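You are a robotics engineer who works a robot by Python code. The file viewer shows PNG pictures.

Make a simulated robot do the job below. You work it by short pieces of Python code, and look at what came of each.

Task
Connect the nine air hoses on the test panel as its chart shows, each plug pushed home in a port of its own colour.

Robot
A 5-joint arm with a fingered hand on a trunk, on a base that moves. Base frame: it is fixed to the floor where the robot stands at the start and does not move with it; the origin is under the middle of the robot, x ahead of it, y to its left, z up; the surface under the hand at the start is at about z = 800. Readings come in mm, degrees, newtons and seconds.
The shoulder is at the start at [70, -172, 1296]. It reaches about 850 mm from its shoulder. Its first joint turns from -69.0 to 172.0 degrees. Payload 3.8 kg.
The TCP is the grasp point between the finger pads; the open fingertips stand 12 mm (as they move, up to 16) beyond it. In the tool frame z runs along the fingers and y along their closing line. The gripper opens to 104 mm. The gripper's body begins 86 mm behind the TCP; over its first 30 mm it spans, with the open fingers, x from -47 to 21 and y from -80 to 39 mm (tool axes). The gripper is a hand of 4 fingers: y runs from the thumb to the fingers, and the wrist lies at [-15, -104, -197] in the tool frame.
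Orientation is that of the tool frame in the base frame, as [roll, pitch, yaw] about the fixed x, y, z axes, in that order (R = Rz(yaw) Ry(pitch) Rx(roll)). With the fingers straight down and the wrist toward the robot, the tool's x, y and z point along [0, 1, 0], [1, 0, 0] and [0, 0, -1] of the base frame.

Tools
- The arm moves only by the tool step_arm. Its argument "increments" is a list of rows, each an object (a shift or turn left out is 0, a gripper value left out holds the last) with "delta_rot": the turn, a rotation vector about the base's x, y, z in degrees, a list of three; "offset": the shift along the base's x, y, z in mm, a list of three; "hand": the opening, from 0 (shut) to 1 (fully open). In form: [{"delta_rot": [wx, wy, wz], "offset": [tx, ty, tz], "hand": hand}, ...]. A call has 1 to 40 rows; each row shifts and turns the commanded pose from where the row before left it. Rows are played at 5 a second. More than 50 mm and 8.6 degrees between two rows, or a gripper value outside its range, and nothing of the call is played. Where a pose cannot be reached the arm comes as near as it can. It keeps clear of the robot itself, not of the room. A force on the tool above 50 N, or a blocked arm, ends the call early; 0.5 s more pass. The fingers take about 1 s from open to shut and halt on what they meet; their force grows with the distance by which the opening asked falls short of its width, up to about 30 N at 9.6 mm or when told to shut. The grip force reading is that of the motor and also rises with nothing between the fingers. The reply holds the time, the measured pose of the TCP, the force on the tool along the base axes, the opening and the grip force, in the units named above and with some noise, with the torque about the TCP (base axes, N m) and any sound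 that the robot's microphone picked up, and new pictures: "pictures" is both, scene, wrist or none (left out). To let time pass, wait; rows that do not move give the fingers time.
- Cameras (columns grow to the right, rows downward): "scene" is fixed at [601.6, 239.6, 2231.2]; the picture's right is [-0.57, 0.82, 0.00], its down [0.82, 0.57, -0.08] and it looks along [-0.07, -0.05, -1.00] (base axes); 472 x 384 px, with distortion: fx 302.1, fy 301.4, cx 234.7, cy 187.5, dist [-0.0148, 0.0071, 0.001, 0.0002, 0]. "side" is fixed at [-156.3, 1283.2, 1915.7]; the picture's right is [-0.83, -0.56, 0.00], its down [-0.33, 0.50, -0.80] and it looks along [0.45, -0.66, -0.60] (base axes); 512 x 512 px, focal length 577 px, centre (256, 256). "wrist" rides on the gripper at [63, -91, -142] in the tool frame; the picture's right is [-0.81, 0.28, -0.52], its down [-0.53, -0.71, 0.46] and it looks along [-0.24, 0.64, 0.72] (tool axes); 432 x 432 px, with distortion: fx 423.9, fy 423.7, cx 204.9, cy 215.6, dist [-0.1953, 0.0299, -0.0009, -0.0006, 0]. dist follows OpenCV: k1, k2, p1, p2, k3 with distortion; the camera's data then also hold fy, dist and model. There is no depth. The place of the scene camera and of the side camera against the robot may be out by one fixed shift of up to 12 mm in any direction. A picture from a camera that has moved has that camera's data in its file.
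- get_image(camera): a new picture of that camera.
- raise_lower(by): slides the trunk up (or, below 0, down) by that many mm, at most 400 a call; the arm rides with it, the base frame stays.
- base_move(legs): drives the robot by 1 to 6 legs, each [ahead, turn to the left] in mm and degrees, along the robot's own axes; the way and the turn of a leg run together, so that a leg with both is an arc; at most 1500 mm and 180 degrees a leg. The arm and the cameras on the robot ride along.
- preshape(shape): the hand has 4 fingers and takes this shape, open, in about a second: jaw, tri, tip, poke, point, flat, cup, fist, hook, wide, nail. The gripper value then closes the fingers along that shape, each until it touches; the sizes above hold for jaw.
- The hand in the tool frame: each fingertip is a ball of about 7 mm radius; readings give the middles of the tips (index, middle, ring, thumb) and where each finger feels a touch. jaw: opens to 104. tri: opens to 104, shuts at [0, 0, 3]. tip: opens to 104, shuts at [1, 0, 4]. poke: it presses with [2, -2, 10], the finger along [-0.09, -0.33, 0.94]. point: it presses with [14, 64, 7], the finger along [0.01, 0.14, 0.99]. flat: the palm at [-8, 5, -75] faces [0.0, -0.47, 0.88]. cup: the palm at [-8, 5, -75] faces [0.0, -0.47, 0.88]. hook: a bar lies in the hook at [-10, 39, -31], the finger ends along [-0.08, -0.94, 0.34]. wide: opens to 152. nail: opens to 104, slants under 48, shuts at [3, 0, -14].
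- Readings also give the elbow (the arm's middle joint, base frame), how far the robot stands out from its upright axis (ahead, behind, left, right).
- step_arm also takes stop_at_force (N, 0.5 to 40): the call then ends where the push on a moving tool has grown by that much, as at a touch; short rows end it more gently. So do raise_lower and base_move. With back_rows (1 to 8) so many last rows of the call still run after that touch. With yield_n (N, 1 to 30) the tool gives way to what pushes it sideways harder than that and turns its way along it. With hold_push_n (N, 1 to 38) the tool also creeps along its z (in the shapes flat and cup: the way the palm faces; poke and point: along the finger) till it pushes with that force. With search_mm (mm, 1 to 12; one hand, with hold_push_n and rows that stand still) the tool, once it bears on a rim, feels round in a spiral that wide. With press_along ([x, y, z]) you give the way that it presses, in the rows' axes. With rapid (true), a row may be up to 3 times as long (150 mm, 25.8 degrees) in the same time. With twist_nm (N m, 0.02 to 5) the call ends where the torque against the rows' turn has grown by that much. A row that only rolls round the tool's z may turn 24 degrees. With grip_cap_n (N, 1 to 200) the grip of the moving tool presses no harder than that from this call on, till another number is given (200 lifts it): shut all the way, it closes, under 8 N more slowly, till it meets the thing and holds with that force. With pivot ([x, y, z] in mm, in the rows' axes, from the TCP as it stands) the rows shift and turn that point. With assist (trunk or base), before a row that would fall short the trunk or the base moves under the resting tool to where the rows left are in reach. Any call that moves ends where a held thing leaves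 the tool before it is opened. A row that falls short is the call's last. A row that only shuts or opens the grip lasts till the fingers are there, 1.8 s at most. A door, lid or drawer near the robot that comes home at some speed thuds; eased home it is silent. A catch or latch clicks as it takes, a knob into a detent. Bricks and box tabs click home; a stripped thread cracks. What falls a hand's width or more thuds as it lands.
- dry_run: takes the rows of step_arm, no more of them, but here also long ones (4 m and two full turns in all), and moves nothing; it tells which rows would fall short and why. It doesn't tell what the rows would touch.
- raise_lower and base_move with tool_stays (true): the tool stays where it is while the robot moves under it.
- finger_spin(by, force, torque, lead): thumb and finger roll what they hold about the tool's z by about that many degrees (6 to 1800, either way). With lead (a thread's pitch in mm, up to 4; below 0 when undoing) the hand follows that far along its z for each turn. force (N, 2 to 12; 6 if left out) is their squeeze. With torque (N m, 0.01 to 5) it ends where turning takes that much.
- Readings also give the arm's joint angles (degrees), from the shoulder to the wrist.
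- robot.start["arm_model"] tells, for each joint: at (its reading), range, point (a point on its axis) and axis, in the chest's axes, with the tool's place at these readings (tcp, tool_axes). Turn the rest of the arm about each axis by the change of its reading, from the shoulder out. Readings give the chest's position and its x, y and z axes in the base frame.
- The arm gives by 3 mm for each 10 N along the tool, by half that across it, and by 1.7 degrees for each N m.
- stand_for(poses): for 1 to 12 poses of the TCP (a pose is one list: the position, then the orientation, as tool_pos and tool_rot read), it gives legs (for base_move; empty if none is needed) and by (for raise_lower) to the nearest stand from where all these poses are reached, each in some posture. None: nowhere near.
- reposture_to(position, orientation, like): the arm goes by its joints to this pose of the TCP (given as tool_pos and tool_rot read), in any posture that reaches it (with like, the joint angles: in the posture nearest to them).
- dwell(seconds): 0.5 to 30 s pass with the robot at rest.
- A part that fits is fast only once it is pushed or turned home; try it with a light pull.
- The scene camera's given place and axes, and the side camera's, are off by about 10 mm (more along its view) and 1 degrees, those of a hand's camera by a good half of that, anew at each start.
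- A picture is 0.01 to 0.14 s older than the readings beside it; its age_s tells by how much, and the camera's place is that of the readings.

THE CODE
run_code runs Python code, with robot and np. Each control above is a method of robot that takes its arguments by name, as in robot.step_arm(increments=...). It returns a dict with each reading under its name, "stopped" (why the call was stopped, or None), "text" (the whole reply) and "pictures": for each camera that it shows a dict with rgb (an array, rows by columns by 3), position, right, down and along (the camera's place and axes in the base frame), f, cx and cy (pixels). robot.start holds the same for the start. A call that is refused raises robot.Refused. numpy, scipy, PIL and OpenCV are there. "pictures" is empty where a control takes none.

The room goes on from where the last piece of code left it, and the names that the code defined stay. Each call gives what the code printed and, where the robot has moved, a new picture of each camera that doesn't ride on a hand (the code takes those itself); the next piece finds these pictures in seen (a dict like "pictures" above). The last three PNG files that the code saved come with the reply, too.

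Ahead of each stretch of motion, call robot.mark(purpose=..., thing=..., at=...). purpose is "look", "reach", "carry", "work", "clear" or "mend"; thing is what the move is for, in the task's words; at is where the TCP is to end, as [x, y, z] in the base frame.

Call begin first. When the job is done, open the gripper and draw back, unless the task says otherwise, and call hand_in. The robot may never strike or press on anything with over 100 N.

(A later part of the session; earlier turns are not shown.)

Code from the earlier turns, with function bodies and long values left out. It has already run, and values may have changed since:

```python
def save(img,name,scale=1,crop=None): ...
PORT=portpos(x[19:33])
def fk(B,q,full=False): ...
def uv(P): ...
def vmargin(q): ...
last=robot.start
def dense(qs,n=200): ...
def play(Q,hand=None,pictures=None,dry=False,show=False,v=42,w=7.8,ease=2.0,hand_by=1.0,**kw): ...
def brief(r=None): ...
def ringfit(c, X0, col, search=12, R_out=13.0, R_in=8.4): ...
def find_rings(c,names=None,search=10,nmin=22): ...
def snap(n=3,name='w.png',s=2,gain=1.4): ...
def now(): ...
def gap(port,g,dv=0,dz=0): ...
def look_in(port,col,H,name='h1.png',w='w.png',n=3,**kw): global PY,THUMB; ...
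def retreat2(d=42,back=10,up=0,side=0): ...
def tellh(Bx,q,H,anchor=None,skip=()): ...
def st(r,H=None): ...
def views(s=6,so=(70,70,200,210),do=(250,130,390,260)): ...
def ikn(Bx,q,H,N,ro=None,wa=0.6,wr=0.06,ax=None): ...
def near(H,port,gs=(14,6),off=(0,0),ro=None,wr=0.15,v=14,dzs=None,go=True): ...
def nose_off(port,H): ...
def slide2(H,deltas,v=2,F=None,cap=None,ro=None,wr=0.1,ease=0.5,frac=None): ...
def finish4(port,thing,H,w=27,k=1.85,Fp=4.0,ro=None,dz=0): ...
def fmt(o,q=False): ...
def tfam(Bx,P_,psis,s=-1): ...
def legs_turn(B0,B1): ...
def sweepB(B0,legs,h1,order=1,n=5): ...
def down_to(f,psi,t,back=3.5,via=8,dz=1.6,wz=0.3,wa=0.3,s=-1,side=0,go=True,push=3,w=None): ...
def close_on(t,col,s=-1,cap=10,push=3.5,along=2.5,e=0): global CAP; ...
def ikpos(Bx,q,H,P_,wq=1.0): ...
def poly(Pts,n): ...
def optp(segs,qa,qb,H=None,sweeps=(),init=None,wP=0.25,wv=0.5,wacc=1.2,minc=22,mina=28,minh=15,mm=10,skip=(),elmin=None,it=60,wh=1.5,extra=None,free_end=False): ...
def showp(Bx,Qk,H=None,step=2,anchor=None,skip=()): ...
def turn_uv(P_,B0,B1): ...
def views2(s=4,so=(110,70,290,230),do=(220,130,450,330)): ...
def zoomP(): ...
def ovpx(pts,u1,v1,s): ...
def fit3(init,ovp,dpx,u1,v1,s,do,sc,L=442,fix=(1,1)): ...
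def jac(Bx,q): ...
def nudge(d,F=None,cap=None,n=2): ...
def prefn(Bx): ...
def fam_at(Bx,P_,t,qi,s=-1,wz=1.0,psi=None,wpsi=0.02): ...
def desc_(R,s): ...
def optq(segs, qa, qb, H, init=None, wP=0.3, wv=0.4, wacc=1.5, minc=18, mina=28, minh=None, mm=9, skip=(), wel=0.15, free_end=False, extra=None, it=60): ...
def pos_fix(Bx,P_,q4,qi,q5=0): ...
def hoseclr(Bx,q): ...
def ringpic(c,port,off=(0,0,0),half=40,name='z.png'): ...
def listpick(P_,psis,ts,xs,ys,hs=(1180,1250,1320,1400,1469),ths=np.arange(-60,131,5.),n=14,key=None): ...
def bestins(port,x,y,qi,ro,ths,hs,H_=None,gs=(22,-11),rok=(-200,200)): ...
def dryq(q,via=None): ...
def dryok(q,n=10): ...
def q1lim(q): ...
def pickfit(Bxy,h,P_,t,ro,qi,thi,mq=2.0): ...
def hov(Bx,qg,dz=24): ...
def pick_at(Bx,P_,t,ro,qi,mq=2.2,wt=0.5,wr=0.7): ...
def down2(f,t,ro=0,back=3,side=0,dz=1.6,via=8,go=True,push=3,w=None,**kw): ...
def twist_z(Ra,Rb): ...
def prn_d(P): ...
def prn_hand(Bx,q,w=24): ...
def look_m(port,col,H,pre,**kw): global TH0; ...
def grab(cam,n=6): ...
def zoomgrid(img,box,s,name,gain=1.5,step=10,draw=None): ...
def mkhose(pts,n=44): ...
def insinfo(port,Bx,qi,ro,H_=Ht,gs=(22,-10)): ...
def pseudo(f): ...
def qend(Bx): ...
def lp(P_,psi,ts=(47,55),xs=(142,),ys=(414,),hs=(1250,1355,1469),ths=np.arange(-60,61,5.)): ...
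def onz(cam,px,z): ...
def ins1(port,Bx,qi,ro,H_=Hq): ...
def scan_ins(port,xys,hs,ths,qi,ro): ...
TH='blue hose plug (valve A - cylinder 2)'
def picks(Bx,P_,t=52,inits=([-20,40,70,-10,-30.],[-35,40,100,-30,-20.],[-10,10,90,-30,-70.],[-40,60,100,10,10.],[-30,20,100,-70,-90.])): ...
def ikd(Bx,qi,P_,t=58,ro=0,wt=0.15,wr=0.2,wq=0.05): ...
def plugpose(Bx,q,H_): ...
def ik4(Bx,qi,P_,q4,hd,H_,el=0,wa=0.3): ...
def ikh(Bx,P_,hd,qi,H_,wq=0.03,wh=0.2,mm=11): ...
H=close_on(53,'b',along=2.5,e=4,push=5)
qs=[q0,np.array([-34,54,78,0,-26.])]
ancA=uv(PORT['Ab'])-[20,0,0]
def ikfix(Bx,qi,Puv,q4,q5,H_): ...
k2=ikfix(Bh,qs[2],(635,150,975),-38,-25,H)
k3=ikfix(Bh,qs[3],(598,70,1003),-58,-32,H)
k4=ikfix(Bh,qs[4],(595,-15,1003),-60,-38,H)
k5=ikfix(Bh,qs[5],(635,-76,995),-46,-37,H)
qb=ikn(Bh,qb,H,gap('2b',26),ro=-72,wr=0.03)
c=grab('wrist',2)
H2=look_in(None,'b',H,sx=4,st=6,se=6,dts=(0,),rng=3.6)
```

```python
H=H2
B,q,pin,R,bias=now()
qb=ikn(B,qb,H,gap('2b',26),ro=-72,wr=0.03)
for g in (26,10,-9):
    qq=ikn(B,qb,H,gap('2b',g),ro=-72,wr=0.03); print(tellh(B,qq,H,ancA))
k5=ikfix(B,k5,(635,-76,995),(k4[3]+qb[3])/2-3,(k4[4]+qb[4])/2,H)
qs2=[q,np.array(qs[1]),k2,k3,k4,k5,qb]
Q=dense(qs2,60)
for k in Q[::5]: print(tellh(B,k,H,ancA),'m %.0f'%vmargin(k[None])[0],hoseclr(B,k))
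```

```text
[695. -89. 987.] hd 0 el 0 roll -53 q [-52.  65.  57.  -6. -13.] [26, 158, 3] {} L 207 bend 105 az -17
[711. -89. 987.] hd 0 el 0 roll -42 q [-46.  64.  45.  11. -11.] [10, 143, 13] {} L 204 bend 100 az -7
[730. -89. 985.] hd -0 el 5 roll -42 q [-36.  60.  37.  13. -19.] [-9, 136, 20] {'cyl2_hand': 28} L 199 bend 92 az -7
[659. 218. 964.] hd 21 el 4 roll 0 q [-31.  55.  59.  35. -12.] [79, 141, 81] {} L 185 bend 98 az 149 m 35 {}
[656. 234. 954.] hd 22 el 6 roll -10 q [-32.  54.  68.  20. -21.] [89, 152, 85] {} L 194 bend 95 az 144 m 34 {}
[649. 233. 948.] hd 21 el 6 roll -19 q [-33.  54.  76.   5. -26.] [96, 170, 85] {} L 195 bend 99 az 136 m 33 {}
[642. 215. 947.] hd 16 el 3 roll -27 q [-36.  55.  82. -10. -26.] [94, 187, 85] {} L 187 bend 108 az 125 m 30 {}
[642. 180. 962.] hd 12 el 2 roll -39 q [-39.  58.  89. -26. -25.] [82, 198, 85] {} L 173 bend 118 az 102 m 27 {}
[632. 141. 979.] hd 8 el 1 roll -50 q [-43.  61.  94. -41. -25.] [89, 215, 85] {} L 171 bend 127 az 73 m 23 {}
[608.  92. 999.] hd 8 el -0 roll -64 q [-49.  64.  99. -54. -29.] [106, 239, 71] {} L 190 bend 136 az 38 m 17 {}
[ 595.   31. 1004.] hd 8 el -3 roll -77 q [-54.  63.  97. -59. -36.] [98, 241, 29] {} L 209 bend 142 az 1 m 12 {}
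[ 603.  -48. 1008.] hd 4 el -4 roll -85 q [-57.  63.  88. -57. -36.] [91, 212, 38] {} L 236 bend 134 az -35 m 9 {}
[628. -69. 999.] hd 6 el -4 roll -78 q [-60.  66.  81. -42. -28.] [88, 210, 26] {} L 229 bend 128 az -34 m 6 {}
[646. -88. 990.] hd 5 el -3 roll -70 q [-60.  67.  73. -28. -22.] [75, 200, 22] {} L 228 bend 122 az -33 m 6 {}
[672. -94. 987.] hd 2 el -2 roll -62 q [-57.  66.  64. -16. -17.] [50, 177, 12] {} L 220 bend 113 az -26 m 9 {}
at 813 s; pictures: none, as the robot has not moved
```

```python
for h in (1481,1460,1440,1420,1400):
    Bx=B.copy(); Bx[3]=h
    for init,ro in (([-18,53,42,-40,-72],-85),([-44,60,61,-28,-34],-65),([-40,60,45,11,-11],-40)):
        qq=np.array(init,float)
        print('h',h,init)
        for g in (-9,10,26):
            qq=ikn(Bx,qq,H,gap('2b',g),ro=ro,wr=0.02)
            print('  ',g,tellh(Bx,qq,H),'m %.0f'%vmargin(qq[None])[0])
```

```text
h 1481 [-18, 53, 42, -40, -72]
   -9 [730. -89. 987.] hd -0 el -0 roll -85 q [-18.  53.  40. -33. -66.] [-9, 112, -16] {'cyl2_hand': 26} m 38
   10 [711. -89. 987.] hd -0 el -0 roll -85 q [-25.  54.  48. -37. -60.] [10, 130, -5] {} m 41
   26 [695. -89. 987.] hd -0 el -0 roll -85 q [-31.  55.  54. -40. -55.] [26, 146, -12] {} m 35
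h 1481 [-44, 60, 61, -28, -34]
   -9 [730. -89. 985.] hd -0 el 5 roll -41 q [-36.  60.  37.  14. -18.] [-9, 136, 20] {'cyl2_hand': 28} m 30
   10 [711. -89. 987.] hd 0 el 0 roll -41 q [-46.  64.  44.  13. -10.] [10, 142, 14] {} m 20
   26 [695. -89. 987.] hd 0 el -0 roll -22 q [-35.  59.  22.  43.  -6.] [26, 157, 39] {} m 20
h 1481 [-40, 60, 45, 11, -11]
   -9 [730. -89. 985.] hd -0 el 5 roll -41 q [-36.  60.  36.  14. -18.] [-9, 136, 20] {'cyl2_hand': 28} m 30
   10 [711. -89. 987.] hd 0 el -0 roll -39 q [-45.  63.  42.  15.  -9.] [10, 142, 16] {} m 21
   26 [695. -89. 987.] hd 0 el -0 roll -22 q [-35.  59.  22.  43.  -6.] [26, 157, 39] {} m 20
h 1460 [-18, 53, 42, -40, -72]
   -9 [730. -89. 987.] hd -0 el -0 roll -87 q [-22.  55.  46. -40. -65.] [-9, 110, -19] {'cyl2_hand': 26} m 44
   10 [711. -89. 987.] hd -0 el -0 roll -87 q [-29.  56.  53. -43. -60.] [10, 127, -4] {} m 37
   26 [695. -89. 987.] hd -0 el -0 roll -87 q [-34.  57.  59. -46. -55.] [26, 143, -14] {} m 32
h 1460 [-44, 60, 61, -28, -34]
   -9 [730. -89. 987.] hd 0 el 0 roll -87 q [-22.  55.  46. -40. -65.] [-9, 110, -19] {'cyl2_hand': 26} m 44
   10 [711. -89. 987.] hd -0 el 0 roll -87 q [-29.  56.  53. -43. -60.] [10, 127, -4] {} m 37
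   26 [695. -89. 987.] hd -0 el 0 roll -87 q [-34.  57.  59. -46. -55.] [26, 143, -14] {} m 32
h 1460 [-40, 60, 45, 11, -11]
   -9 [730. -89. 987.] hd -0 el 1 roll -38 q [-45.  66.  40.  19.  -7.] [-9, 125, 22] {'cyl2_hand': 25} m 21
   10 [711. -89. 987.] hd 0 el -0 roll -22 q [-37.  61.  22.  44.  -4.] [10, 141, 37] {} m 20
   26 [695. -89. 987.] hd 0 el -0 roll -15 q [-33.  59.  15.  54.  -3.] [26, 158, 44] {} m 13
h 1440 [-18, 53, 42, -40, -72]
   -9 [730. -89. 987.] hd -0 el -0 roll -85 q [-25.  57.  51. -45. -65.] [-9, 107, -15] {'cyl2_hand': 26} m 41
   10 [711. -89. 987.] hd -0 el -0 roll -85 q [-31.  58.  57. -49. -60.] [10, 125, -5] {} m 35
   26 [695. -89. 987.] hd -0 el -0 roll -85 q [-36.  58.  62. -51. -56.] [26, 140, -14] {} m 30
h 1440 [-44, 60, 61, -28, -34]
   -9 [730. -89. 987.] hd 0 el 0 roll -85 q [-25.  57.  51. -45. -64.] [-9, 107, -15] {'cyl2_hand': 26} m 41
   10 [711. -89. 987.] hd -0 el -0 roll -85 q [-31.  58.  57. -49. -60.] [10, 125, -5] {} m 35
   26 [695. -89. 987.] hd -0 el -0 roll -85 q [-36.  58.  62. -51. -56.] [26, 140, -14] {} m 30
h 1440 [-40, 60, 45, 11, -11]
   -9 [730. -89. 987.] hd 0 el -0 roll -24 q [-40.  65.  25.  40.  -1.] [-9, 123, 34] {'cyl2_hand': 21} m 23
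   10 [711. -89. 987.] hd 0 el -0 roll -16 q [-34.  62.  15.  53.  -0.] [10, 142, 45] {} m 13
   26 [695. -89. 987.] hd 0 el -0 roll -11 q [-31.  60.   9.  61.  -0.] [26, 156, 47] {} m 7
h 1420 [-18, 53, 42, -40, -72]
   -9 [730. -89. 987.] hd -0 el -0 roll -82 q [-28.  59.  55. -50. -64.] [-9, 106, -12] {'manifold_hand': 29, 'cyl2_hand': 25} m 38
   10 [711. -89. 987.] hd -0 el 0 roll -81 q [-34.  59.  61. -54. -60.] [10, 123, -6] {} m 32
   26 [695. -89. 987.] hd -0 el 0 roll -81 q [-38.  60.  65. -56. -57.] [26, 139, -13] {} m 28
h 1420 [-44, 60, 61, -28, -34]
   -9 [730. -89. 987.] hd 0 el 0 roll -82 q [-28.  59.  55. -50. -64.] [-9, 106, -12] {'manifold_hand': 29, 'cyl2_hand': 25} m 38
   10 [711. -89. 987.] hd -0 el -0 roll -81 q [-33.  59.  61. -54. -60.] [10, 123, -6] {} m 33
   26 [695. -89. 987.] hd -0 el -0 roll -81 q [-38.  60.  65. -56. -57.] [26, 139, -13] {} m 28
h 1420 [-40, 60, 45, 11, -11]
   -9 [730. -89. 987.] hd 0 el -0 roll -18 q [-37.  65.  18.  51.   2.] [-9, 123, 41] {'cyl2_hand': 20} m 16
   10 [711. -89. 987.] hd 0 el -0 roll -12 q [-32.  62.  10.  61.   2.] [10, 141, 49] {} m 8
   26 [695. -89. 987.] hd 1 el -1 roll -8 q [-31.  61.   6.  67.   3.] [26, 153, 49] {} m 4
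h 1400 [-18, 53, 42, -40, -72]
   -9 [730. -89. 987.] hd -0 el 0 roll -78 q [-30.  61.  58. -55. -65.] [-9, 104, -14] {'manifold_hand': 27, 'cyl2_hand': 24} m 36
   10 [711. -89. 987.] hd -0 el 0 roll -77 q [-36.  61.  64. -58. -61.] [10, 122, -6] {} m 30
   26 [695. -89. 987.] hd 0 el 0 roll -77 q [-40.  62.  68. -61. -57.] [26, 128, -11] {} m 26
h 1400 [-44, 60, 61, -28, -34]
   -9 [730. -89. 987.] hd 0 el 0 roll -78 q [-30.  61.  58. -55. -65.] [-9, 104, -14] {'manifold_hand': 27, 'cyl2_hand': 24} m 36
   10 [711. -89. 987.] hd -0 el -0 roll -77 q [-36.  61.  64. -58. -61.] [10, 122, -6] {} m 30
   26 [695. -89. 987.] hd -0 el -0 roll -77 q [-40.  62.  68. -61. -58.] [26, 128, -11] {} m 26
h 1400 [-40, 60, 45, 11, -11]
   -9 [730. -89. 987.] hd 0 el -0 roll -14 q [-34.  65.  12.  58.   4.] [-9, 123, 47] {'cyl2_hand': 18} m 10
   10 [711. -89. 987.] hd 0 el -0 roll -9 q [-31.  63.   6.  66.   5.] [10, 139, 51] {} m 4
   26 [695. -90. 988.] hd 2 el -3 roll -7 q [-34.  64.   6.  70.   7.] [26, 145, 52] {} m 4
at 813 s; pictures: none, as the robot has not moved
```

```python
import inspect
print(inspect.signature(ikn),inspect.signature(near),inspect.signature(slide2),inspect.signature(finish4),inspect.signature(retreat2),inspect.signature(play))
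pseudo(slide2)
for h in (1481,1460,1450):
  Bx=B.copy(); Bx[3]=h
  for ro in (-35,-45,-55):
    qq=np.array([-46,64,45,11,-11.])
    print(h,ro)
    for g in (26,10,-9):
        qq=ikn(Bx,qq,H,gap('2b',g),ro=ro,wr=0.1,wa=0.2)
        print('  ',g,tellh(Bx,qq,H,ancA),'m %.0f'%vmargin(qq[None])[0])
```

```text
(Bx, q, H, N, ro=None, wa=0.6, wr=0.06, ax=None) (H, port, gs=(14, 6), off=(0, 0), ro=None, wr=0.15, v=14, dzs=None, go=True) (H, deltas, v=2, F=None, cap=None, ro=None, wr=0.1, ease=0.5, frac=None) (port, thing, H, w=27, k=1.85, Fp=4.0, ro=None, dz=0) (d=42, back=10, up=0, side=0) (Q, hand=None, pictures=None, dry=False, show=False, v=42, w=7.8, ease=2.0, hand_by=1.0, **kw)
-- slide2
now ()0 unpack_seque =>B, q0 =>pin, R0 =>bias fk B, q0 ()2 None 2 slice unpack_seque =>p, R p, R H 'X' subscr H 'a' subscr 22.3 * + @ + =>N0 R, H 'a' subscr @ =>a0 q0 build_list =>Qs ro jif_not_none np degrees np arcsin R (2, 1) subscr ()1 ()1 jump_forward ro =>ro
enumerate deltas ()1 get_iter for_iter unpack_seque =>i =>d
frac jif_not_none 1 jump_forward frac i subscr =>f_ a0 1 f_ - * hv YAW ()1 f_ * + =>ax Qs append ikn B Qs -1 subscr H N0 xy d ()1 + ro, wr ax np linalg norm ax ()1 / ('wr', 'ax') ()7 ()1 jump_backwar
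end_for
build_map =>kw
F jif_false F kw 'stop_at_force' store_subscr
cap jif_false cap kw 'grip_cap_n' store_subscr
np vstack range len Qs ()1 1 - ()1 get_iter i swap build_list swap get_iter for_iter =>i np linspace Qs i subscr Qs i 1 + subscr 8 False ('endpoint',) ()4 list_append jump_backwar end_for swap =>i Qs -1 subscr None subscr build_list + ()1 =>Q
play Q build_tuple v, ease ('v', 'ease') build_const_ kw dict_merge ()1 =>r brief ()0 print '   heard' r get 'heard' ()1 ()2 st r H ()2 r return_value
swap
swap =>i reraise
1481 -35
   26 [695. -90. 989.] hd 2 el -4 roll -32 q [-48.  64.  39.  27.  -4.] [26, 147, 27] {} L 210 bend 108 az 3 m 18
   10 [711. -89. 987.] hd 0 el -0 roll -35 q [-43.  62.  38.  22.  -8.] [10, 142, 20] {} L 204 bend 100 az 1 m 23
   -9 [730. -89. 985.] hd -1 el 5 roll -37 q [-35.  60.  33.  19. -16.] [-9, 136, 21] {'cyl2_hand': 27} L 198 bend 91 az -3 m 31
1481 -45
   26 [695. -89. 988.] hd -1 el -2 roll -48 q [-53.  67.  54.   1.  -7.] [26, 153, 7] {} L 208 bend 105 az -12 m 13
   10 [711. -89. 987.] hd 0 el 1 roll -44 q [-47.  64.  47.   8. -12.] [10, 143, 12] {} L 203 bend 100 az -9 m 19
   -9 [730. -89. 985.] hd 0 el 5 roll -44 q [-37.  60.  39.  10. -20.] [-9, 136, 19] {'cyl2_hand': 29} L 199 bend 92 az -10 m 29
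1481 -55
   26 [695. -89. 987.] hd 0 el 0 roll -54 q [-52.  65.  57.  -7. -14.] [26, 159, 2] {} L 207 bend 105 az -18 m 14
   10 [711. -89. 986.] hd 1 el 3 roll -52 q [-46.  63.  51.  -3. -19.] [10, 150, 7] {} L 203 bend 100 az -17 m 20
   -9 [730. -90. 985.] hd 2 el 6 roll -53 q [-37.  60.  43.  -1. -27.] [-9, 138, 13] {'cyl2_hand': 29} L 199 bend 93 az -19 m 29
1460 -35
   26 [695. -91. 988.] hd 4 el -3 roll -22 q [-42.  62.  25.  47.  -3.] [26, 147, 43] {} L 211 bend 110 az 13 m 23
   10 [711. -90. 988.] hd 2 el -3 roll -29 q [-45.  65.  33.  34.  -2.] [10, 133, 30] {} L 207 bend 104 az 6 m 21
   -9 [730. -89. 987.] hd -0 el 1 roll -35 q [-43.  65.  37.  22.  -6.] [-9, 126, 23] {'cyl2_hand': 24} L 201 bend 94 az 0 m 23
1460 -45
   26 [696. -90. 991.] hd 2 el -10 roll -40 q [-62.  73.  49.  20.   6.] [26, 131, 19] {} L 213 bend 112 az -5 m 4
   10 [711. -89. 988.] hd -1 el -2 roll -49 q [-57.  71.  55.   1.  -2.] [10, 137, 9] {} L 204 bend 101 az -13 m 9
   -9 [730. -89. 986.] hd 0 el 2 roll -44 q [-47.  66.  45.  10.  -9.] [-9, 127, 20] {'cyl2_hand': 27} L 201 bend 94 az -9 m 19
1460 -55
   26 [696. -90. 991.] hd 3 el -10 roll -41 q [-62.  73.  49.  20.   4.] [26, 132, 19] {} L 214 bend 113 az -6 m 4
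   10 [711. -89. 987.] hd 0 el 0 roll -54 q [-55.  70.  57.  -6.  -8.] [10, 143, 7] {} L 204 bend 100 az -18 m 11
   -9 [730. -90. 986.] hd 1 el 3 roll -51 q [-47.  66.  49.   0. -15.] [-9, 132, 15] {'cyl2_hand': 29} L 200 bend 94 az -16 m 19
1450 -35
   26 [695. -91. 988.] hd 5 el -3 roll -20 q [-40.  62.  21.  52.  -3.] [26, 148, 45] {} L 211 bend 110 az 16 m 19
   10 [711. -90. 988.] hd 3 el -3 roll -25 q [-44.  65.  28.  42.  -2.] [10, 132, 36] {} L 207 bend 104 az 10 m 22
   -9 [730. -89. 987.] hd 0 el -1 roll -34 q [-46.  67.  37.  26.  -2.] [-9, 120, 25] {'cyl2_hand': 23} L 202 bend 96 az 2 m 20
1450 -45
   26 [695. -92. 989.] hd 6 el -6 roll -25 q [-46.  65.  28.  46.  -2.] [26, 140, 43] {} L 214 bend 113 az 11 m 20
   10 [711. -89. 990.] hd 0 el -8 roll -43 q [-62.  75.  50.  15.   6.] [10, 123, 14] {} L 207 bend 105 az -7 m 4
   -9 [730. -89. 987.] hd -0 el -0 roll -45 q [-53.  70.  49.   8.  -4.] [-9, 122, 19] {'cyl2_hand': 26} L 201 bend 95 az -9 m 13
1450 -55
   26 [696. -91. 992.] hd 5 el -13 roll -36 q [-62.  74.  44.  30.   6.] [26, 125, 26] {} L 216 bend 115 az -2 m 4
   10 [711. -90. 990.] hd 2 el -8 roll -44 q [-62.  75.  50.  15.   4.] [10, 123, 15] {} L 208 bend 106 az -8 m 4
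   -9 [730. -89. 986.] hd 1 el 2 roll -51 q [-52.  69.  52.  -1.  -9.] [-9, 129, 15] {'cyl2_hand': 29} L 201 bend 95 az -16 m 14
at 813 s; pictures: none, as the robot has not moved
```

```python
qb=ikn(B,np.array([-53,67,54,1,-7.]),H,gap('2b',26),ro=-50,wr=0.1,wa=0.2)
k4=ikfix(B,k4,(598,-15,1003),-56,-38,H)
k5=ikfix(B,k5,(645,-78,994),-30,-26,H)
qs2=[q,np.array(qs[1]),k2,k3,k4,k5,qb]
Q=dense(qs2,80)
for k in list(Q[40::4])+[Q[-1]]: print(tellh(B,k,H,ancA),'m %.0f'%vmargin(k[None])[0],hoseclr(B,k))
print(vmargin(Q).min(), dryok(qb))
play(Q,dry=True,v=25)
```

```text
[ 610.   91. 1002.] hd 7 el 0 roll -65 q [-49.  64.  99. -55. -29.] [104, 238, 70] {} L 191 bend 135 az 36 m 17 {}
[ 597.   66. 1004.] hd 9 el -2 roll -72 q [-53.  64. 100. -58. -32.] [110, 249, 55] {} L 203 bend 140 az 22 m 13 {}
[ 596.   14. 1002.] hd 10 el -5 roll -79 q [-56.  64.  96. -57. -37.] [92, 234, 22] {} L 212 bend 144 az -7 m 10 {}
[ 601.  -32. 1003.] hd 8 el -6 roll -83 q [-58.  64.  90. -54. -38.] [90, 218, 39] {} L 227 bend 140 az -29 m 8 {}
[ 616.  -54. 1002.] hd 9 el -6 roll -82 q [-60.  65.  85. -47. -35.] [89, 212, 31] {} L 230 bend 135 az -34 m 6 {}
[633. -66. 997.] hd 9 el -6 roll -78 q [-61.  67.  80. -38. -30.] [88, 213, 23] {} L 225 bend 131 az -34 m 5 {}
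[646. -79. 994.] hd 9 el -6 roll -73 q [-62.  68.  75. -30. -26.] [76, 204, 24] {} L 225 bend 127 az -33 m 4 {}
[657. -91. 992.] hd 7 el -5 roll -69 q [-61.  68.  70. -22. -22.] [64, 191, 22] {} L 227 bend 122 az -31 m 5 {}
[671. -94. 991.] hd 5 el -3 roll -63 q [-59.  68.  65. -15. -18.] [50, 178, 16] {} L 223 bend 116 az -27 m 7 {}
[686. -93. 989.] hd 2 el -2 roll -57 q [-56.  67.  60.  -8. -14.] [36, 165, 8] {} L 215 bend 110 az -21 m 10 {'y2': (8, 5, [646.0, 13.0, 1008.0])}
[695. -89. 987.] hd -0 el -1 roll -51 q [-53.  66.  56.  -3. -10.] [26, 156, 4] {} L 207 bend 105 az -15 m 13 {'y2': (5, 5, [650.0, 15.0, 1017.0])}
4.155925435259157 (True, 'every row is in reach\nfingertips at the last pose, as now bent (base frame): [[681.0, -148.0, 976.0], [645.0, -116.0, 1015.0], [652.0, -104.0, 1028.0], [678.0, -163.0, 996.0]]')
23 rows; every row is in reach
at 813 s; pictures: scene, side
```

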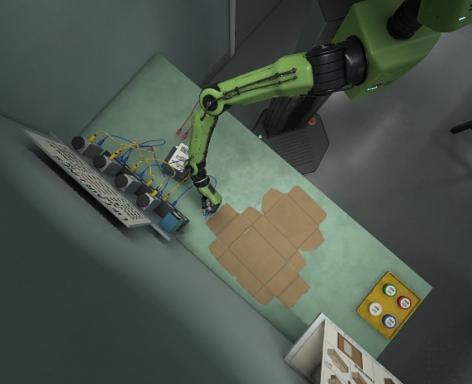

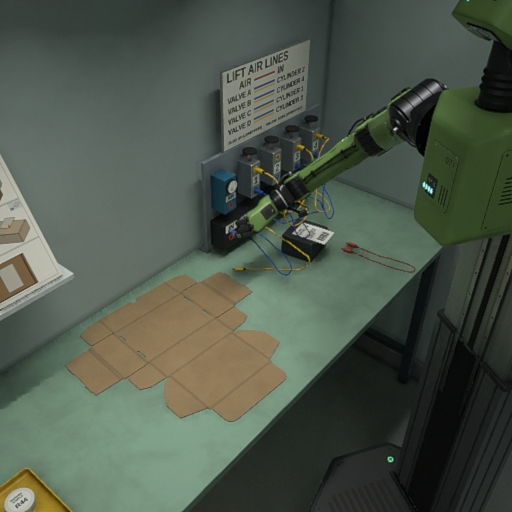

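```python
k4=ikfix(B,k4,(598,-15,1003),-59,-38,H)
k5=ikfix(B,k5,(645,-78,994),-33,-28,H)
qs2=[q,np.array(qs[1]),k2,k3,k4,k5,qb]
Q=dense(qs2,80); print(vmargin(Q).min())
robot.mark(purpose='carry',thing=TH,at=[float(x) for x in fk(B,qb)[0]])
r=play(Q,v=24,grip_cap_n=13)
brief(r); st(r)
H=look_in('2b','b',H,sx=2,st=5,se=5,dts=(0,),rng=2.8,n=2)
views(5,so=(90,110,220,230),do=(220,130,360,290))
```

```text
6.5421651822640925
t 818.1 tcp uv [689.7 -85.1 990.5] B [   0.1  267.1   52.2 1481. ] q [-52.7  66.   55.7  -2.9 -10.4] F uv [-0.8 -0.2 -0.5] w 10.4 gf 6.5 bias [-0.6  0.5  1.5] [0.1 0.  0.1] stopped None
t 818.1 F [-0.8, -0.1, -0.5] w 10.4 gf 6.5 tips [1.5, 12.0, 4.2] [0.7, -12.0, 2.6] touch [[1.4, 6.6, 4.0], None, None, [2.1, -5.6, 3.0]] z 988.4 None
in hand [ 0.84  0.26  7.44 51.78 -2.08] sd [0.37 0.49 0.83 0.67 0.88] 70 70 0.21
rings {'IN': ([-0.0, 1.7], 12.27, 38)}
plug centre from the tips middle: along 3.3, outward 2.3; tips apart 24.1 w 10.4 gf 6.5 [[1.4, 6.6, 4.0], None, None, [2.1, -5.6, 3.0]]
   e from the tips -1.8
nose-port uv [-27.4  -2.6  -0.1] axis off deg [-5.8  1.2]
at 818 s; pictures: scene, side, h1.png, sd.png, sc.png
```

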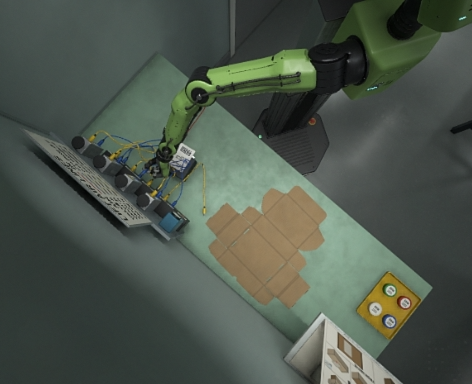

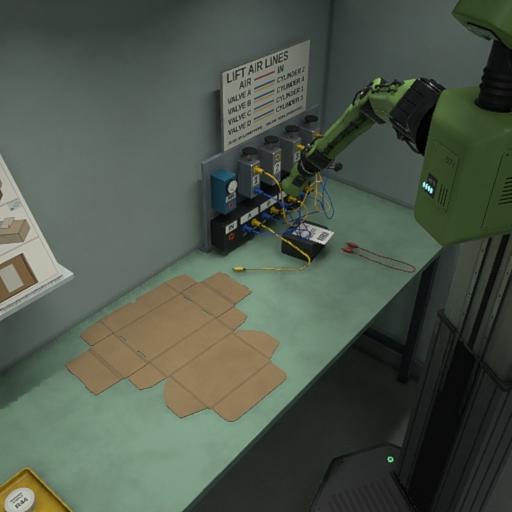

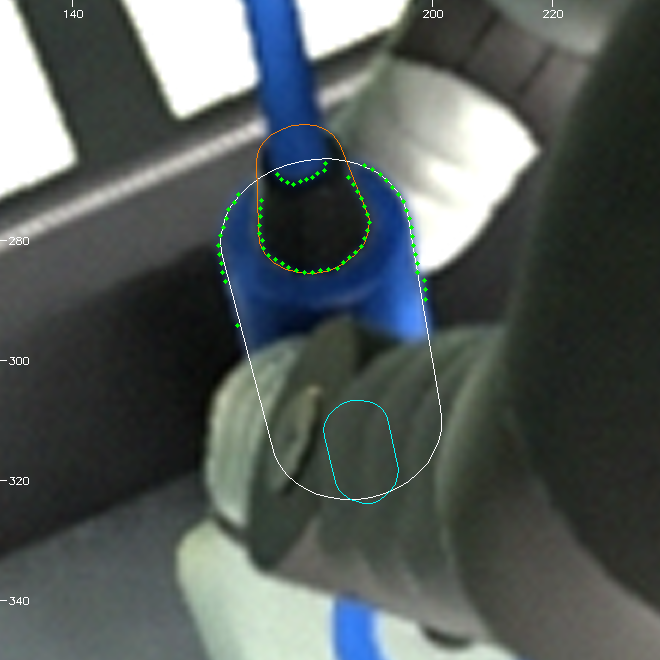

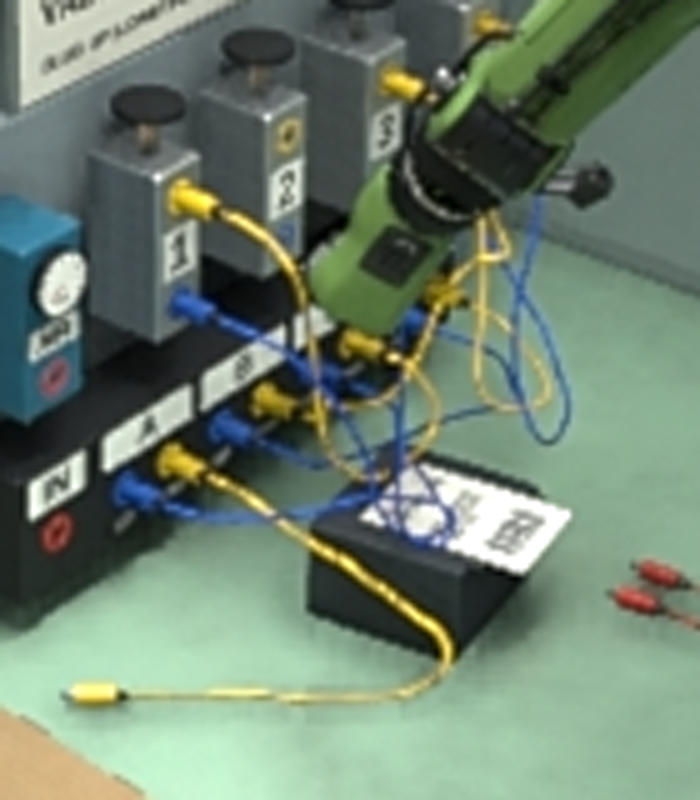

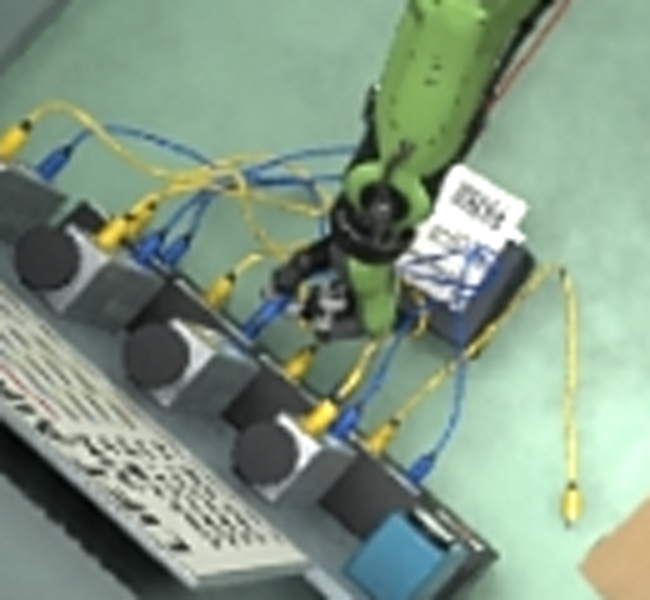

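```python
pseudo(ringpic); pseudo(find_rings)
c=snap(3,gain=1.6,name='w.png')
print(PORT['2b'],uv(PORT['2b']),uv(PORT['2y']),uv(PORT['1b']),uv(PORT['3b']))
```

```text
-- ringpic
wcam c ()1 =>wc proj wc PORT port subscr ()2 =>pp int pp 0 subscr half - ()1 int pp 1 subscr half - ()1 =>y0, x0 400 half // =>s
Image fromarray np clip np array c 'rgb' subscr float ()2 1.6 * 0 255 ()3 astype np uint8 ()1 ()1 crop x0, y0 x0 2 half * + y0 2 half * + build_tuple ()1 resize 2 half * s * 2 half * s * build_tuple Image BICUBIC ()2 =>im ImageDraw Draw im ()1 =>d
(11.8, 7.3, 3) get_iter for_iter =>rad
np radians np arange 0 360 8 ()3 ()1 get_iter for_iter =>a
proj wc PORT port subscr xy np array off ()1 0 rad np cos a ()1 * rad np sin a ()1 * build_list + ()1 + ()2 =>px, px 0 subscr 0.5 + x0 - s * px 1 subscr 0.5 + y0 - s * =>y =>x, d ellipse x 2 - y 2 - x 2 + y 2 + build_list 'red' ('fill',) ()2 jump_backwar
end_for jump_backwar
end_for
save np array im ()1 name ()2 return_const
-- find_rings
wcam c ()1 =>cc build_map =>out
PORT items ()0 get_iter for_iter unpack_seque =>k, X
names jif_none k, names contains_op jif_false jump_backwar
X, cc 'position' subscr - camR cc ()1 @ =>Xc
Xc 2 subscr 30 bool(<) jif_true np hypot Xc 0 subscr Xc 1 subscr ()2 0.85 Xc 2 subscr * bool(>) jif_false jump_backwar
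proj cc, X ()2 =>px
-8 px 0 subscr swap copy bool(<) jif_false 440 bool(<) jif_false jump_forward jump_forward -8 px 1 subscr swap copy bool(<) jif_false 440 bool(<) jif_true jump_forward jump_backwar
ringfit cc, X PCOL k ()1 search ()4 =>f
f jif_true jump_backwar f 'n' subscr nmin bool(>=) jif_true jump_backwar f, out k store_subscr jump_backwar
end_for
out return_value
[ 731.09 -161.76  987.01] [743.45 -89.08 987.01] [ 743.45  -89.08 1062.66] [743.45  20.81 987.01] [ 743.45 -198.98  987.01]
at 818 s; pictures: w.png
```

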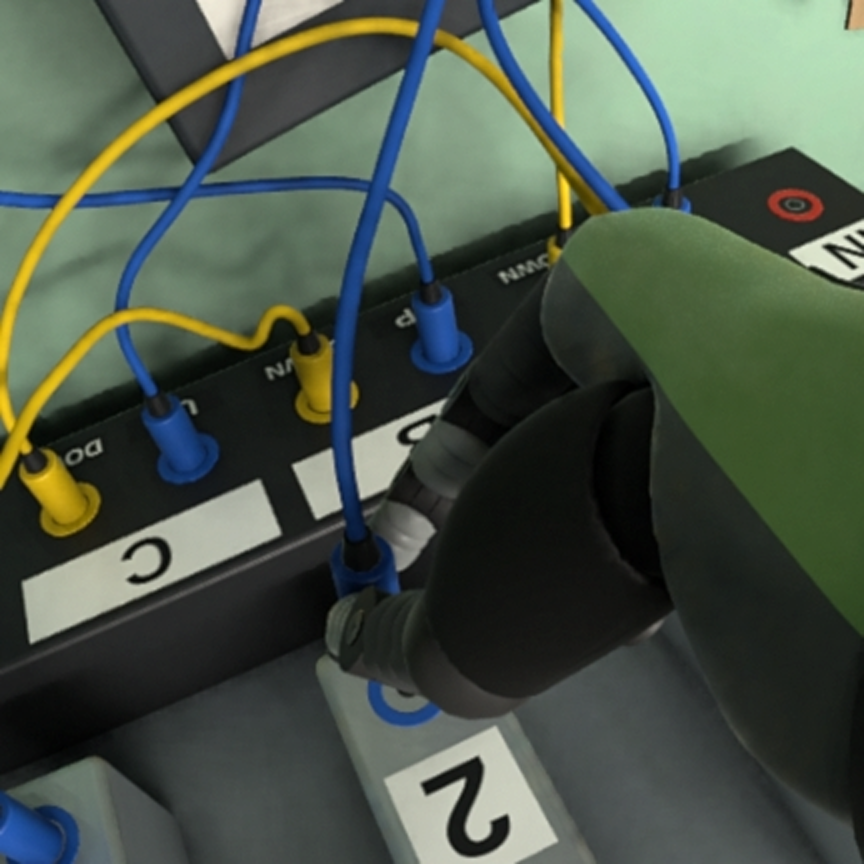

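```python
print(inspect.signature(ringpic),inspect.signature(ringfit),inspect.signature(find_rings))
for i in range(2):
    c=snap(3,gain=1.6,name='w.png')
    rg=find_rings(c,nmin=8) 
    print({k:(np.round(uv(f['X']-PORT[k])[1:],1).tolist(),round(float(f['rad']),2),f['n']) for k,f in rg.items()})
ringpic(c,'2b',off=(0,0.5,1))
```

```text
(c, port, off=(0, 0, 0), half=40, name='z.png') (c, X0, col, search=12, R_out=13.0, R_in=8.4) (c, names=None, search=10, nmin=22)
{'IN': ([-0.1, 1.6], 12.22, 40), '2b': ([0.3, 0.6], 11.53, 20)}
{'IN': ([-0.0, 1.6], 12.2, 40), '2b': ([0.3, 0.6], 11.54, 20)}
at 818 s; pictures: w.png, z.png
```

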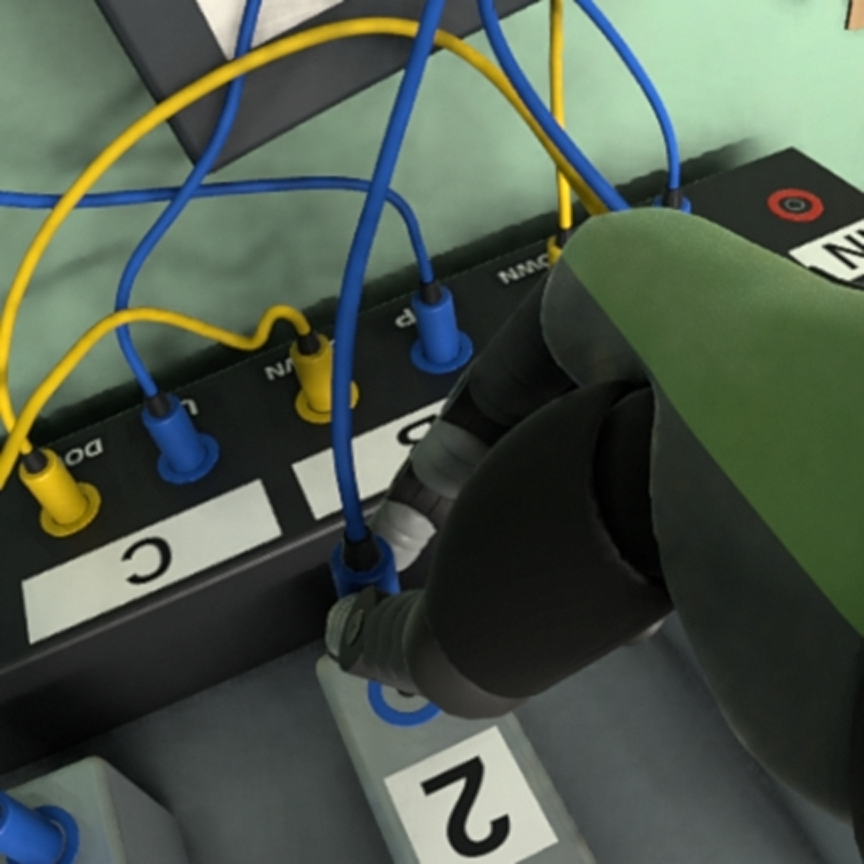

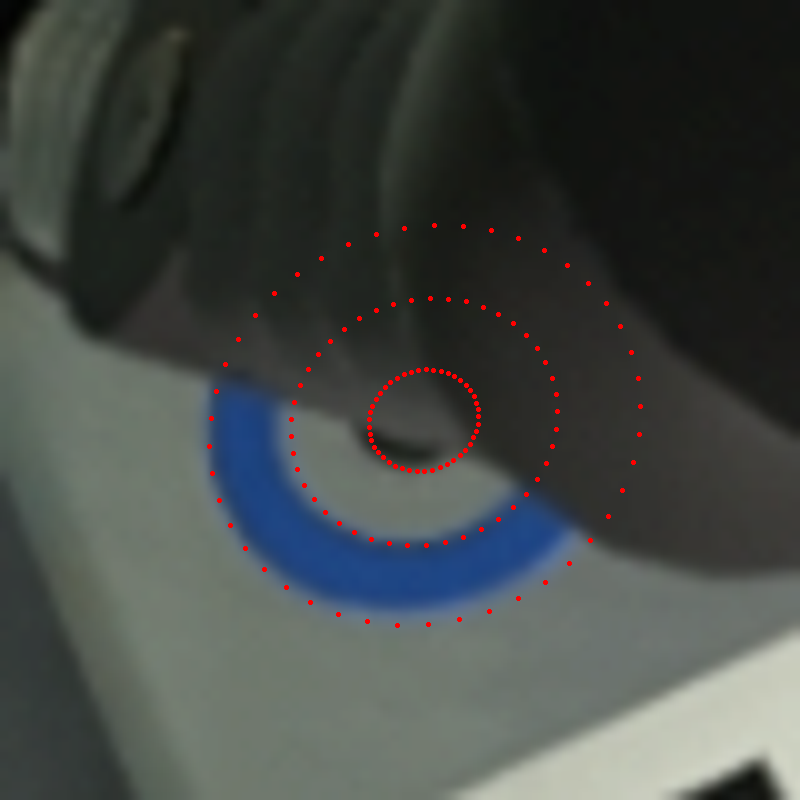

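```python
near(H,'2b',(13,6),(0.1,0.4),-50,dzs=(0.5,0),wr=0.1,go=False)
B,q,pin,R,bias=now()
for g in (0,-9): print(tellh(B,ikn(B,q,H,gap('2b',g),ro=-50,wr=0.1),H))
```

```text
[709. -89. 987.] hd 0 el 1 roll -46 q [-48.  64.  46.  12. -16.] [13, 145, 14] {}
[716. -89. 985.] hd -0 el 2 roll -44 q [-44.  62.  41.  16. -18.] [6, 143, 16] {}
[721. -89. 986.] hd -0 el 4 roll -44 q [-41.  62.  40.  16. -20.] [0, 141, 16] {}
[730. -89. 985.] hd -1 el 6 roll -46 q [-37.  60.  37.  14. -25.] [-9, 138, 18] {}
at 818 s; pictures: none, as the robot has not moved
```

```python
robot.mark(purpose='work',thing=TH,at=[float(x) for x in fk(B,ikn(B,q,H,gap('2b',-9),ro=-48,wr=0.1))[0]])
near(H,'2b',(13,6),(0.1,0.4),-50,dzs=(0.5,0),wr=0.1)
H=look_in('2b','b',H,sx=2,st=5,se=5,dts=(0,),rng=2.8,n=2)
```

```text
[709. -89. 987.] hd 0 el 1 roll -46 q [-48.  64.  46.  12. -16.] [13, 145, 14] {}
[716. -89. 985.] hd -0 el 2 roll -44 q [-44.  62.  41.  16. -18.] [6, 143, 16] {}
t 819.3 tcp uv [711.3 -85.7 989.4] B [   0.1  267.6   52.2 1481.9] q [-44.1  62.7  41.6  15.2 -18.2] F uv [-0.7  0.8 -0.2] w 9.8 gf 6.3 bias [ 0.2 -0.4 -2.2] [-0.  -0.   0.1] stopped None
t 819.3 F [-0.6, 0.9, -0.2] w 9.8 gf 6.3 tips [1.5, 12.0, 4.2] [0.9, -11.7, 1.7] touch [[2.8, 6.4, 3.4], None, None, [2.2, -5.5, 3.4]] z 988.3 [1.3 1.6]
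in hand [ 1.14  0.18  7.38 52.81 -2.94] sd [0.37 0.5  0.84 0.67 0.94] 69 69 0.2
rings {'By': ([0.1, 1.5], 11.84, 34)}
plug centre from the tips middle: along 3.6, outward 2.6; tips apart 23.8 w 9.8 gf 6.3 [[2.8, 6.4, 3.4], None, None, [2.2, -5.5, 3.4]]
   e from the tips -3.9
nose-port uv [-5.7 -0.5  0.1] axis off deg [-1.4  2.4]
at 819 s; pictures: scene, side, w.png, h1.png
```

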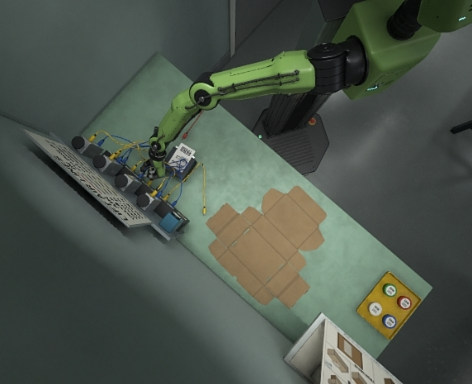

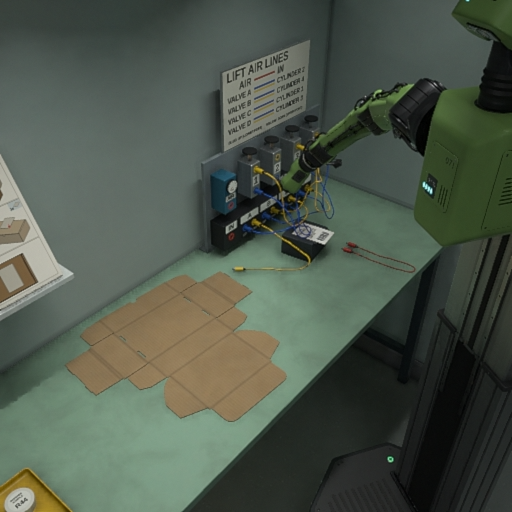

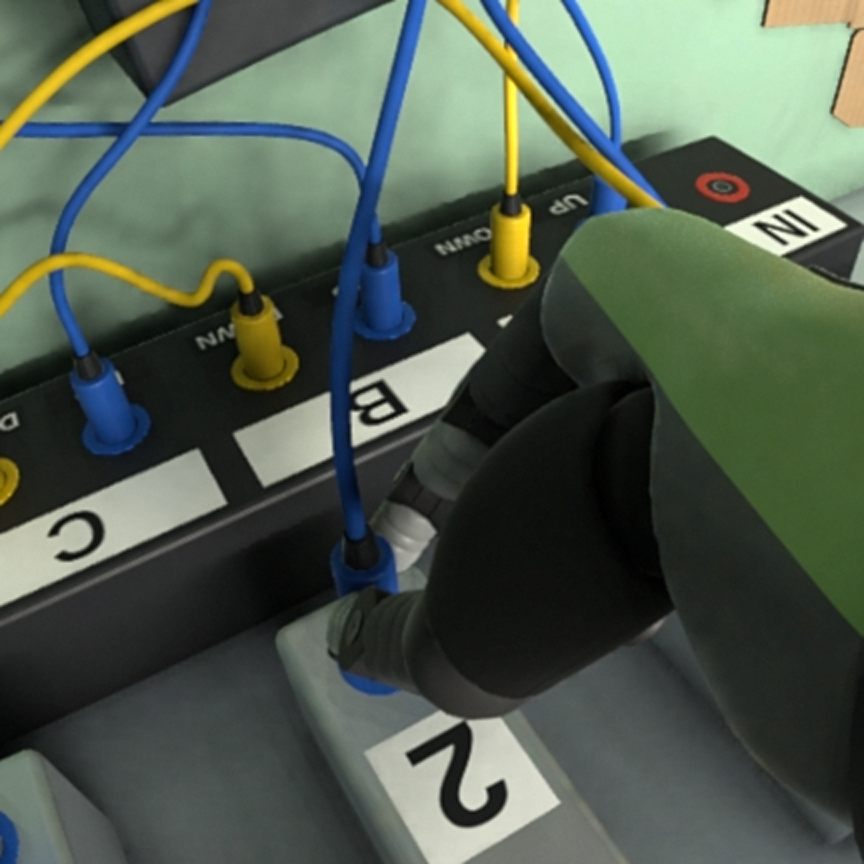

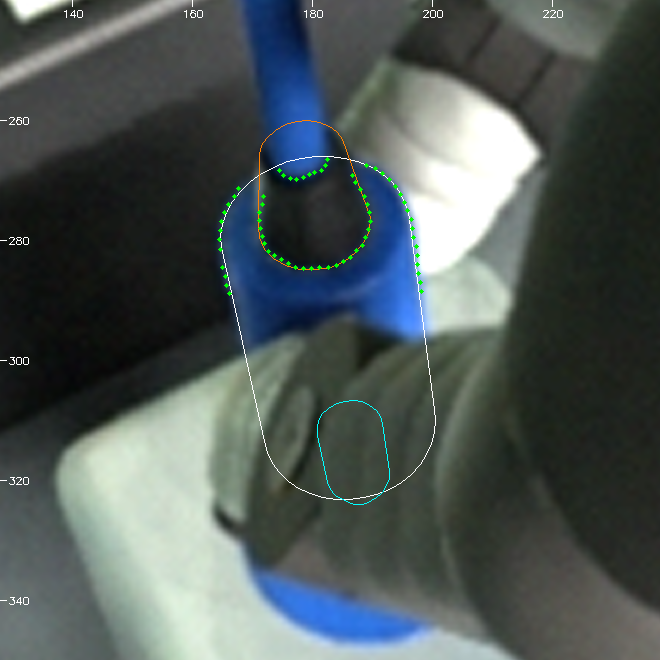

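```python
d=nose_off('2b',H)-np.array([0,0.1,0.5]); print(d)
r=slide2(H,[(-d[0]-3,-d[1],-d[2]+.3),(-d[0]+5,-d[1],-d[2]+.3)],v=3,F=5,cap=14,wr=0.06)
print(nose_off('2b',H))
```

```text
[-4.73 -0.65 -0.38]
t 820.7 tcp uv [718.9 -84.6 988.5] B [  -1.3  268.3   52.2 1481.1] q [-39.4  60.9  37.5  16.8 -23. ] F uv [-3.2  0.6 -0.7] w 8.4 gf 11.8 bias [ 0.9 -0.5 -1. ] [-0.1 -0.1  0. ] stopped None
   heard None
t 820.7 F [-3.1, 0.9, -0.7] w 8.4 gf 11.8 tips [1.5, 12.0, 4.2] [1.8, -10.8, 3.2] touch [[1.7, 6.8, 4.4], None, None, [2.5, -5.9, 2.2]] z 987.2 [0.1 1. ]
[2.82 0.84 0.03]
at 821 s; pictures: scene, side
```

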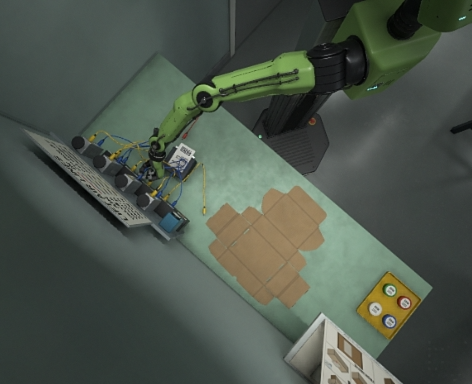

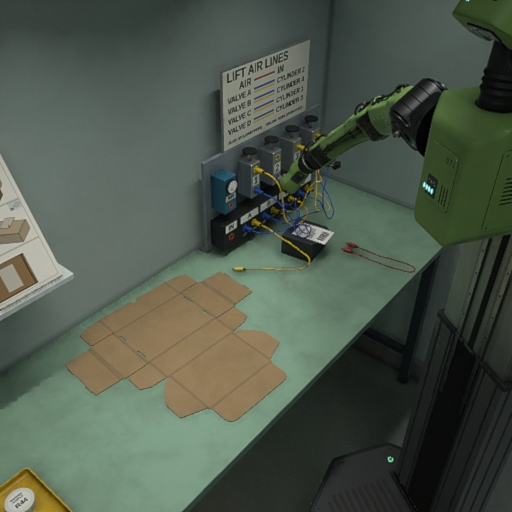

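```python
H=look_in('2b','b',H,sx=2,st=5,se=5,dts=(0,),rng=2.8,n=2)
```

```text
in hand [ 1.67  0.35  7.25 52.42 -4.01] sd [0.38 0.5  0.84 0.67 0.96] 69 69 0.22
rings {'By': ([0.5, 1.4], 11.84, 36)}
plug centre from the tips middle: along 2.8, outward 2.2; tips apart 22.8 w 8.4 gf 11.8 [[1.7, 6.8, 4.4], None, None, [2.5, -5.9, 2.2]]
   e from the tips -2.4
nose-port uv [ 1.4  0.5 -0.1] axis off deg [-1.1  5.9]
at 821 s; pictures: w.png, h1.png
```

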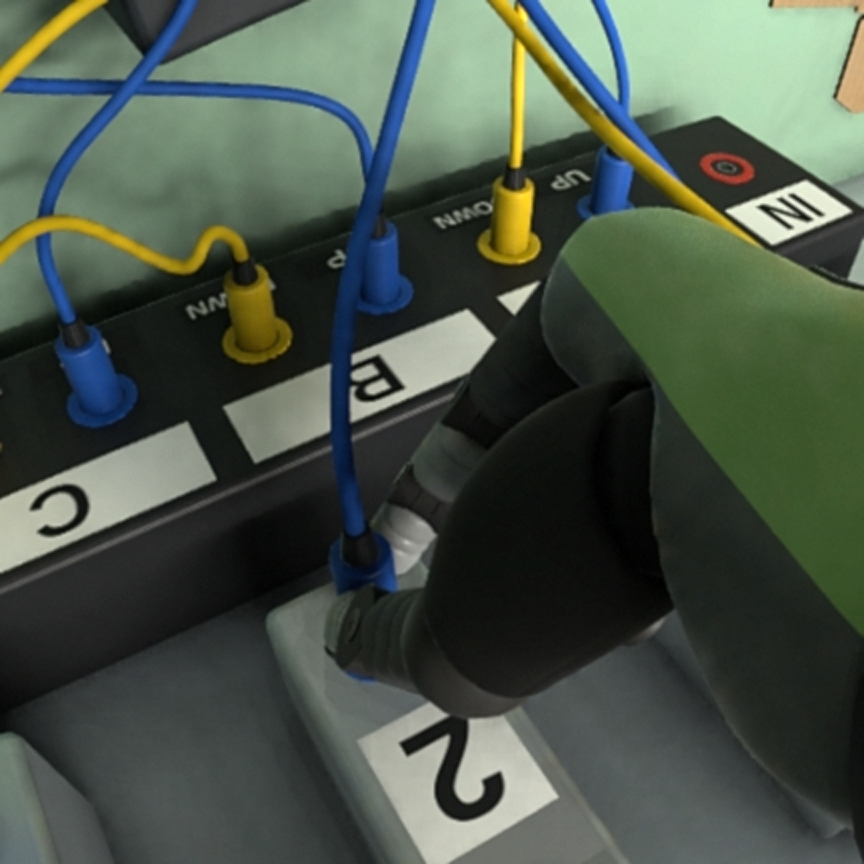

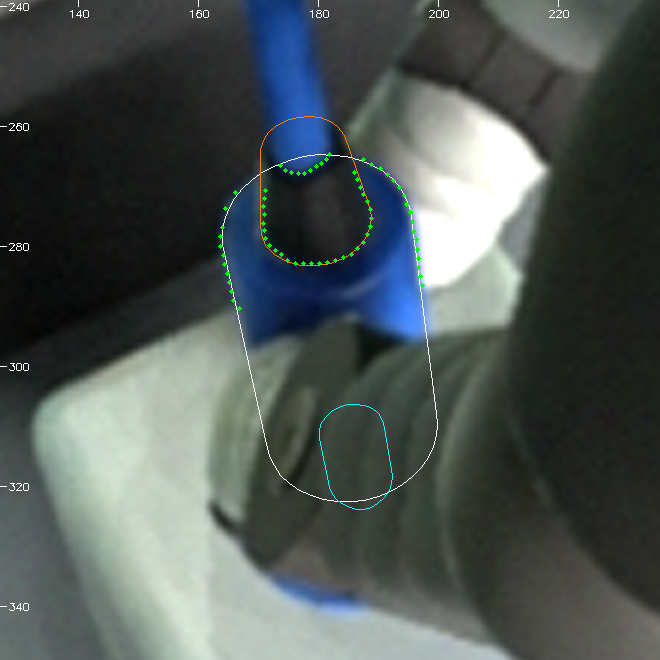

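```python
r=slide2(H,[(3,-0.2,.5),(14,-0.2,1.3)],v=2.4,F=17,cap=24,wr=0.06,frac=(0.3,0.6))
print(nose_off('2b',H))
H=look_in('2b','b',H,sx=3,st=5,se=5,dts=(0,),rng=3.2,n=2)
```

```text
STOPPED stopped in row 6: the force on the tool changed by as much as was asked; the commanded pose now lies on the row's line, as far along as the tool got
t 822.5 tcp uv [722.  -84.7 986.5] B [  -3.8  268.7   52.2 1480.7] q [-35.2  59.1  35.7  13.4 -28.3] F uv [-10.3   1.6   4.8] w 8.7 gf 24.0 bias [0.6 0.2 2.4] [ 0.1 -0.1  0.1] stopped stopped in row 6: the force on the tool changed by as much as was asked; the commanded pose now lies on the row's line, as far along as the tool got
   heard None
t 822.5 F [-10.1, 2.6, 4.8] w 8.7 gf 24.0 tips [1.0, 10.0, 3.0] [4.6, -10.0, 1.7] touch [[1.9, 5.9, 4.6], None, None, [3.4, -6.4, 3.7]] z 984.2 [1.  3.2]
[ 5.61 -0.21 -1.72]
in hand [ 4.86 -0.08  6.92 46.16 -6.71] sd [0.4  0.53 0.93 0.76 1.36] 60 62 0.3
rings {}
plug centre from the tips middle: along 1.9, outward 4.6; tips apart 20.4 w 8.7 gf 24.0 [[1.9, 5.9, 4.6], None, None, [3.4, -6.4, 3.7]]
   e from the tips -9.7
nose-port uv [ 2.1 -1.2 -1.1] axis off deg [ 1.2 14.4]
at 823 s; pictures: scene, side, w.png, h1.png
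```

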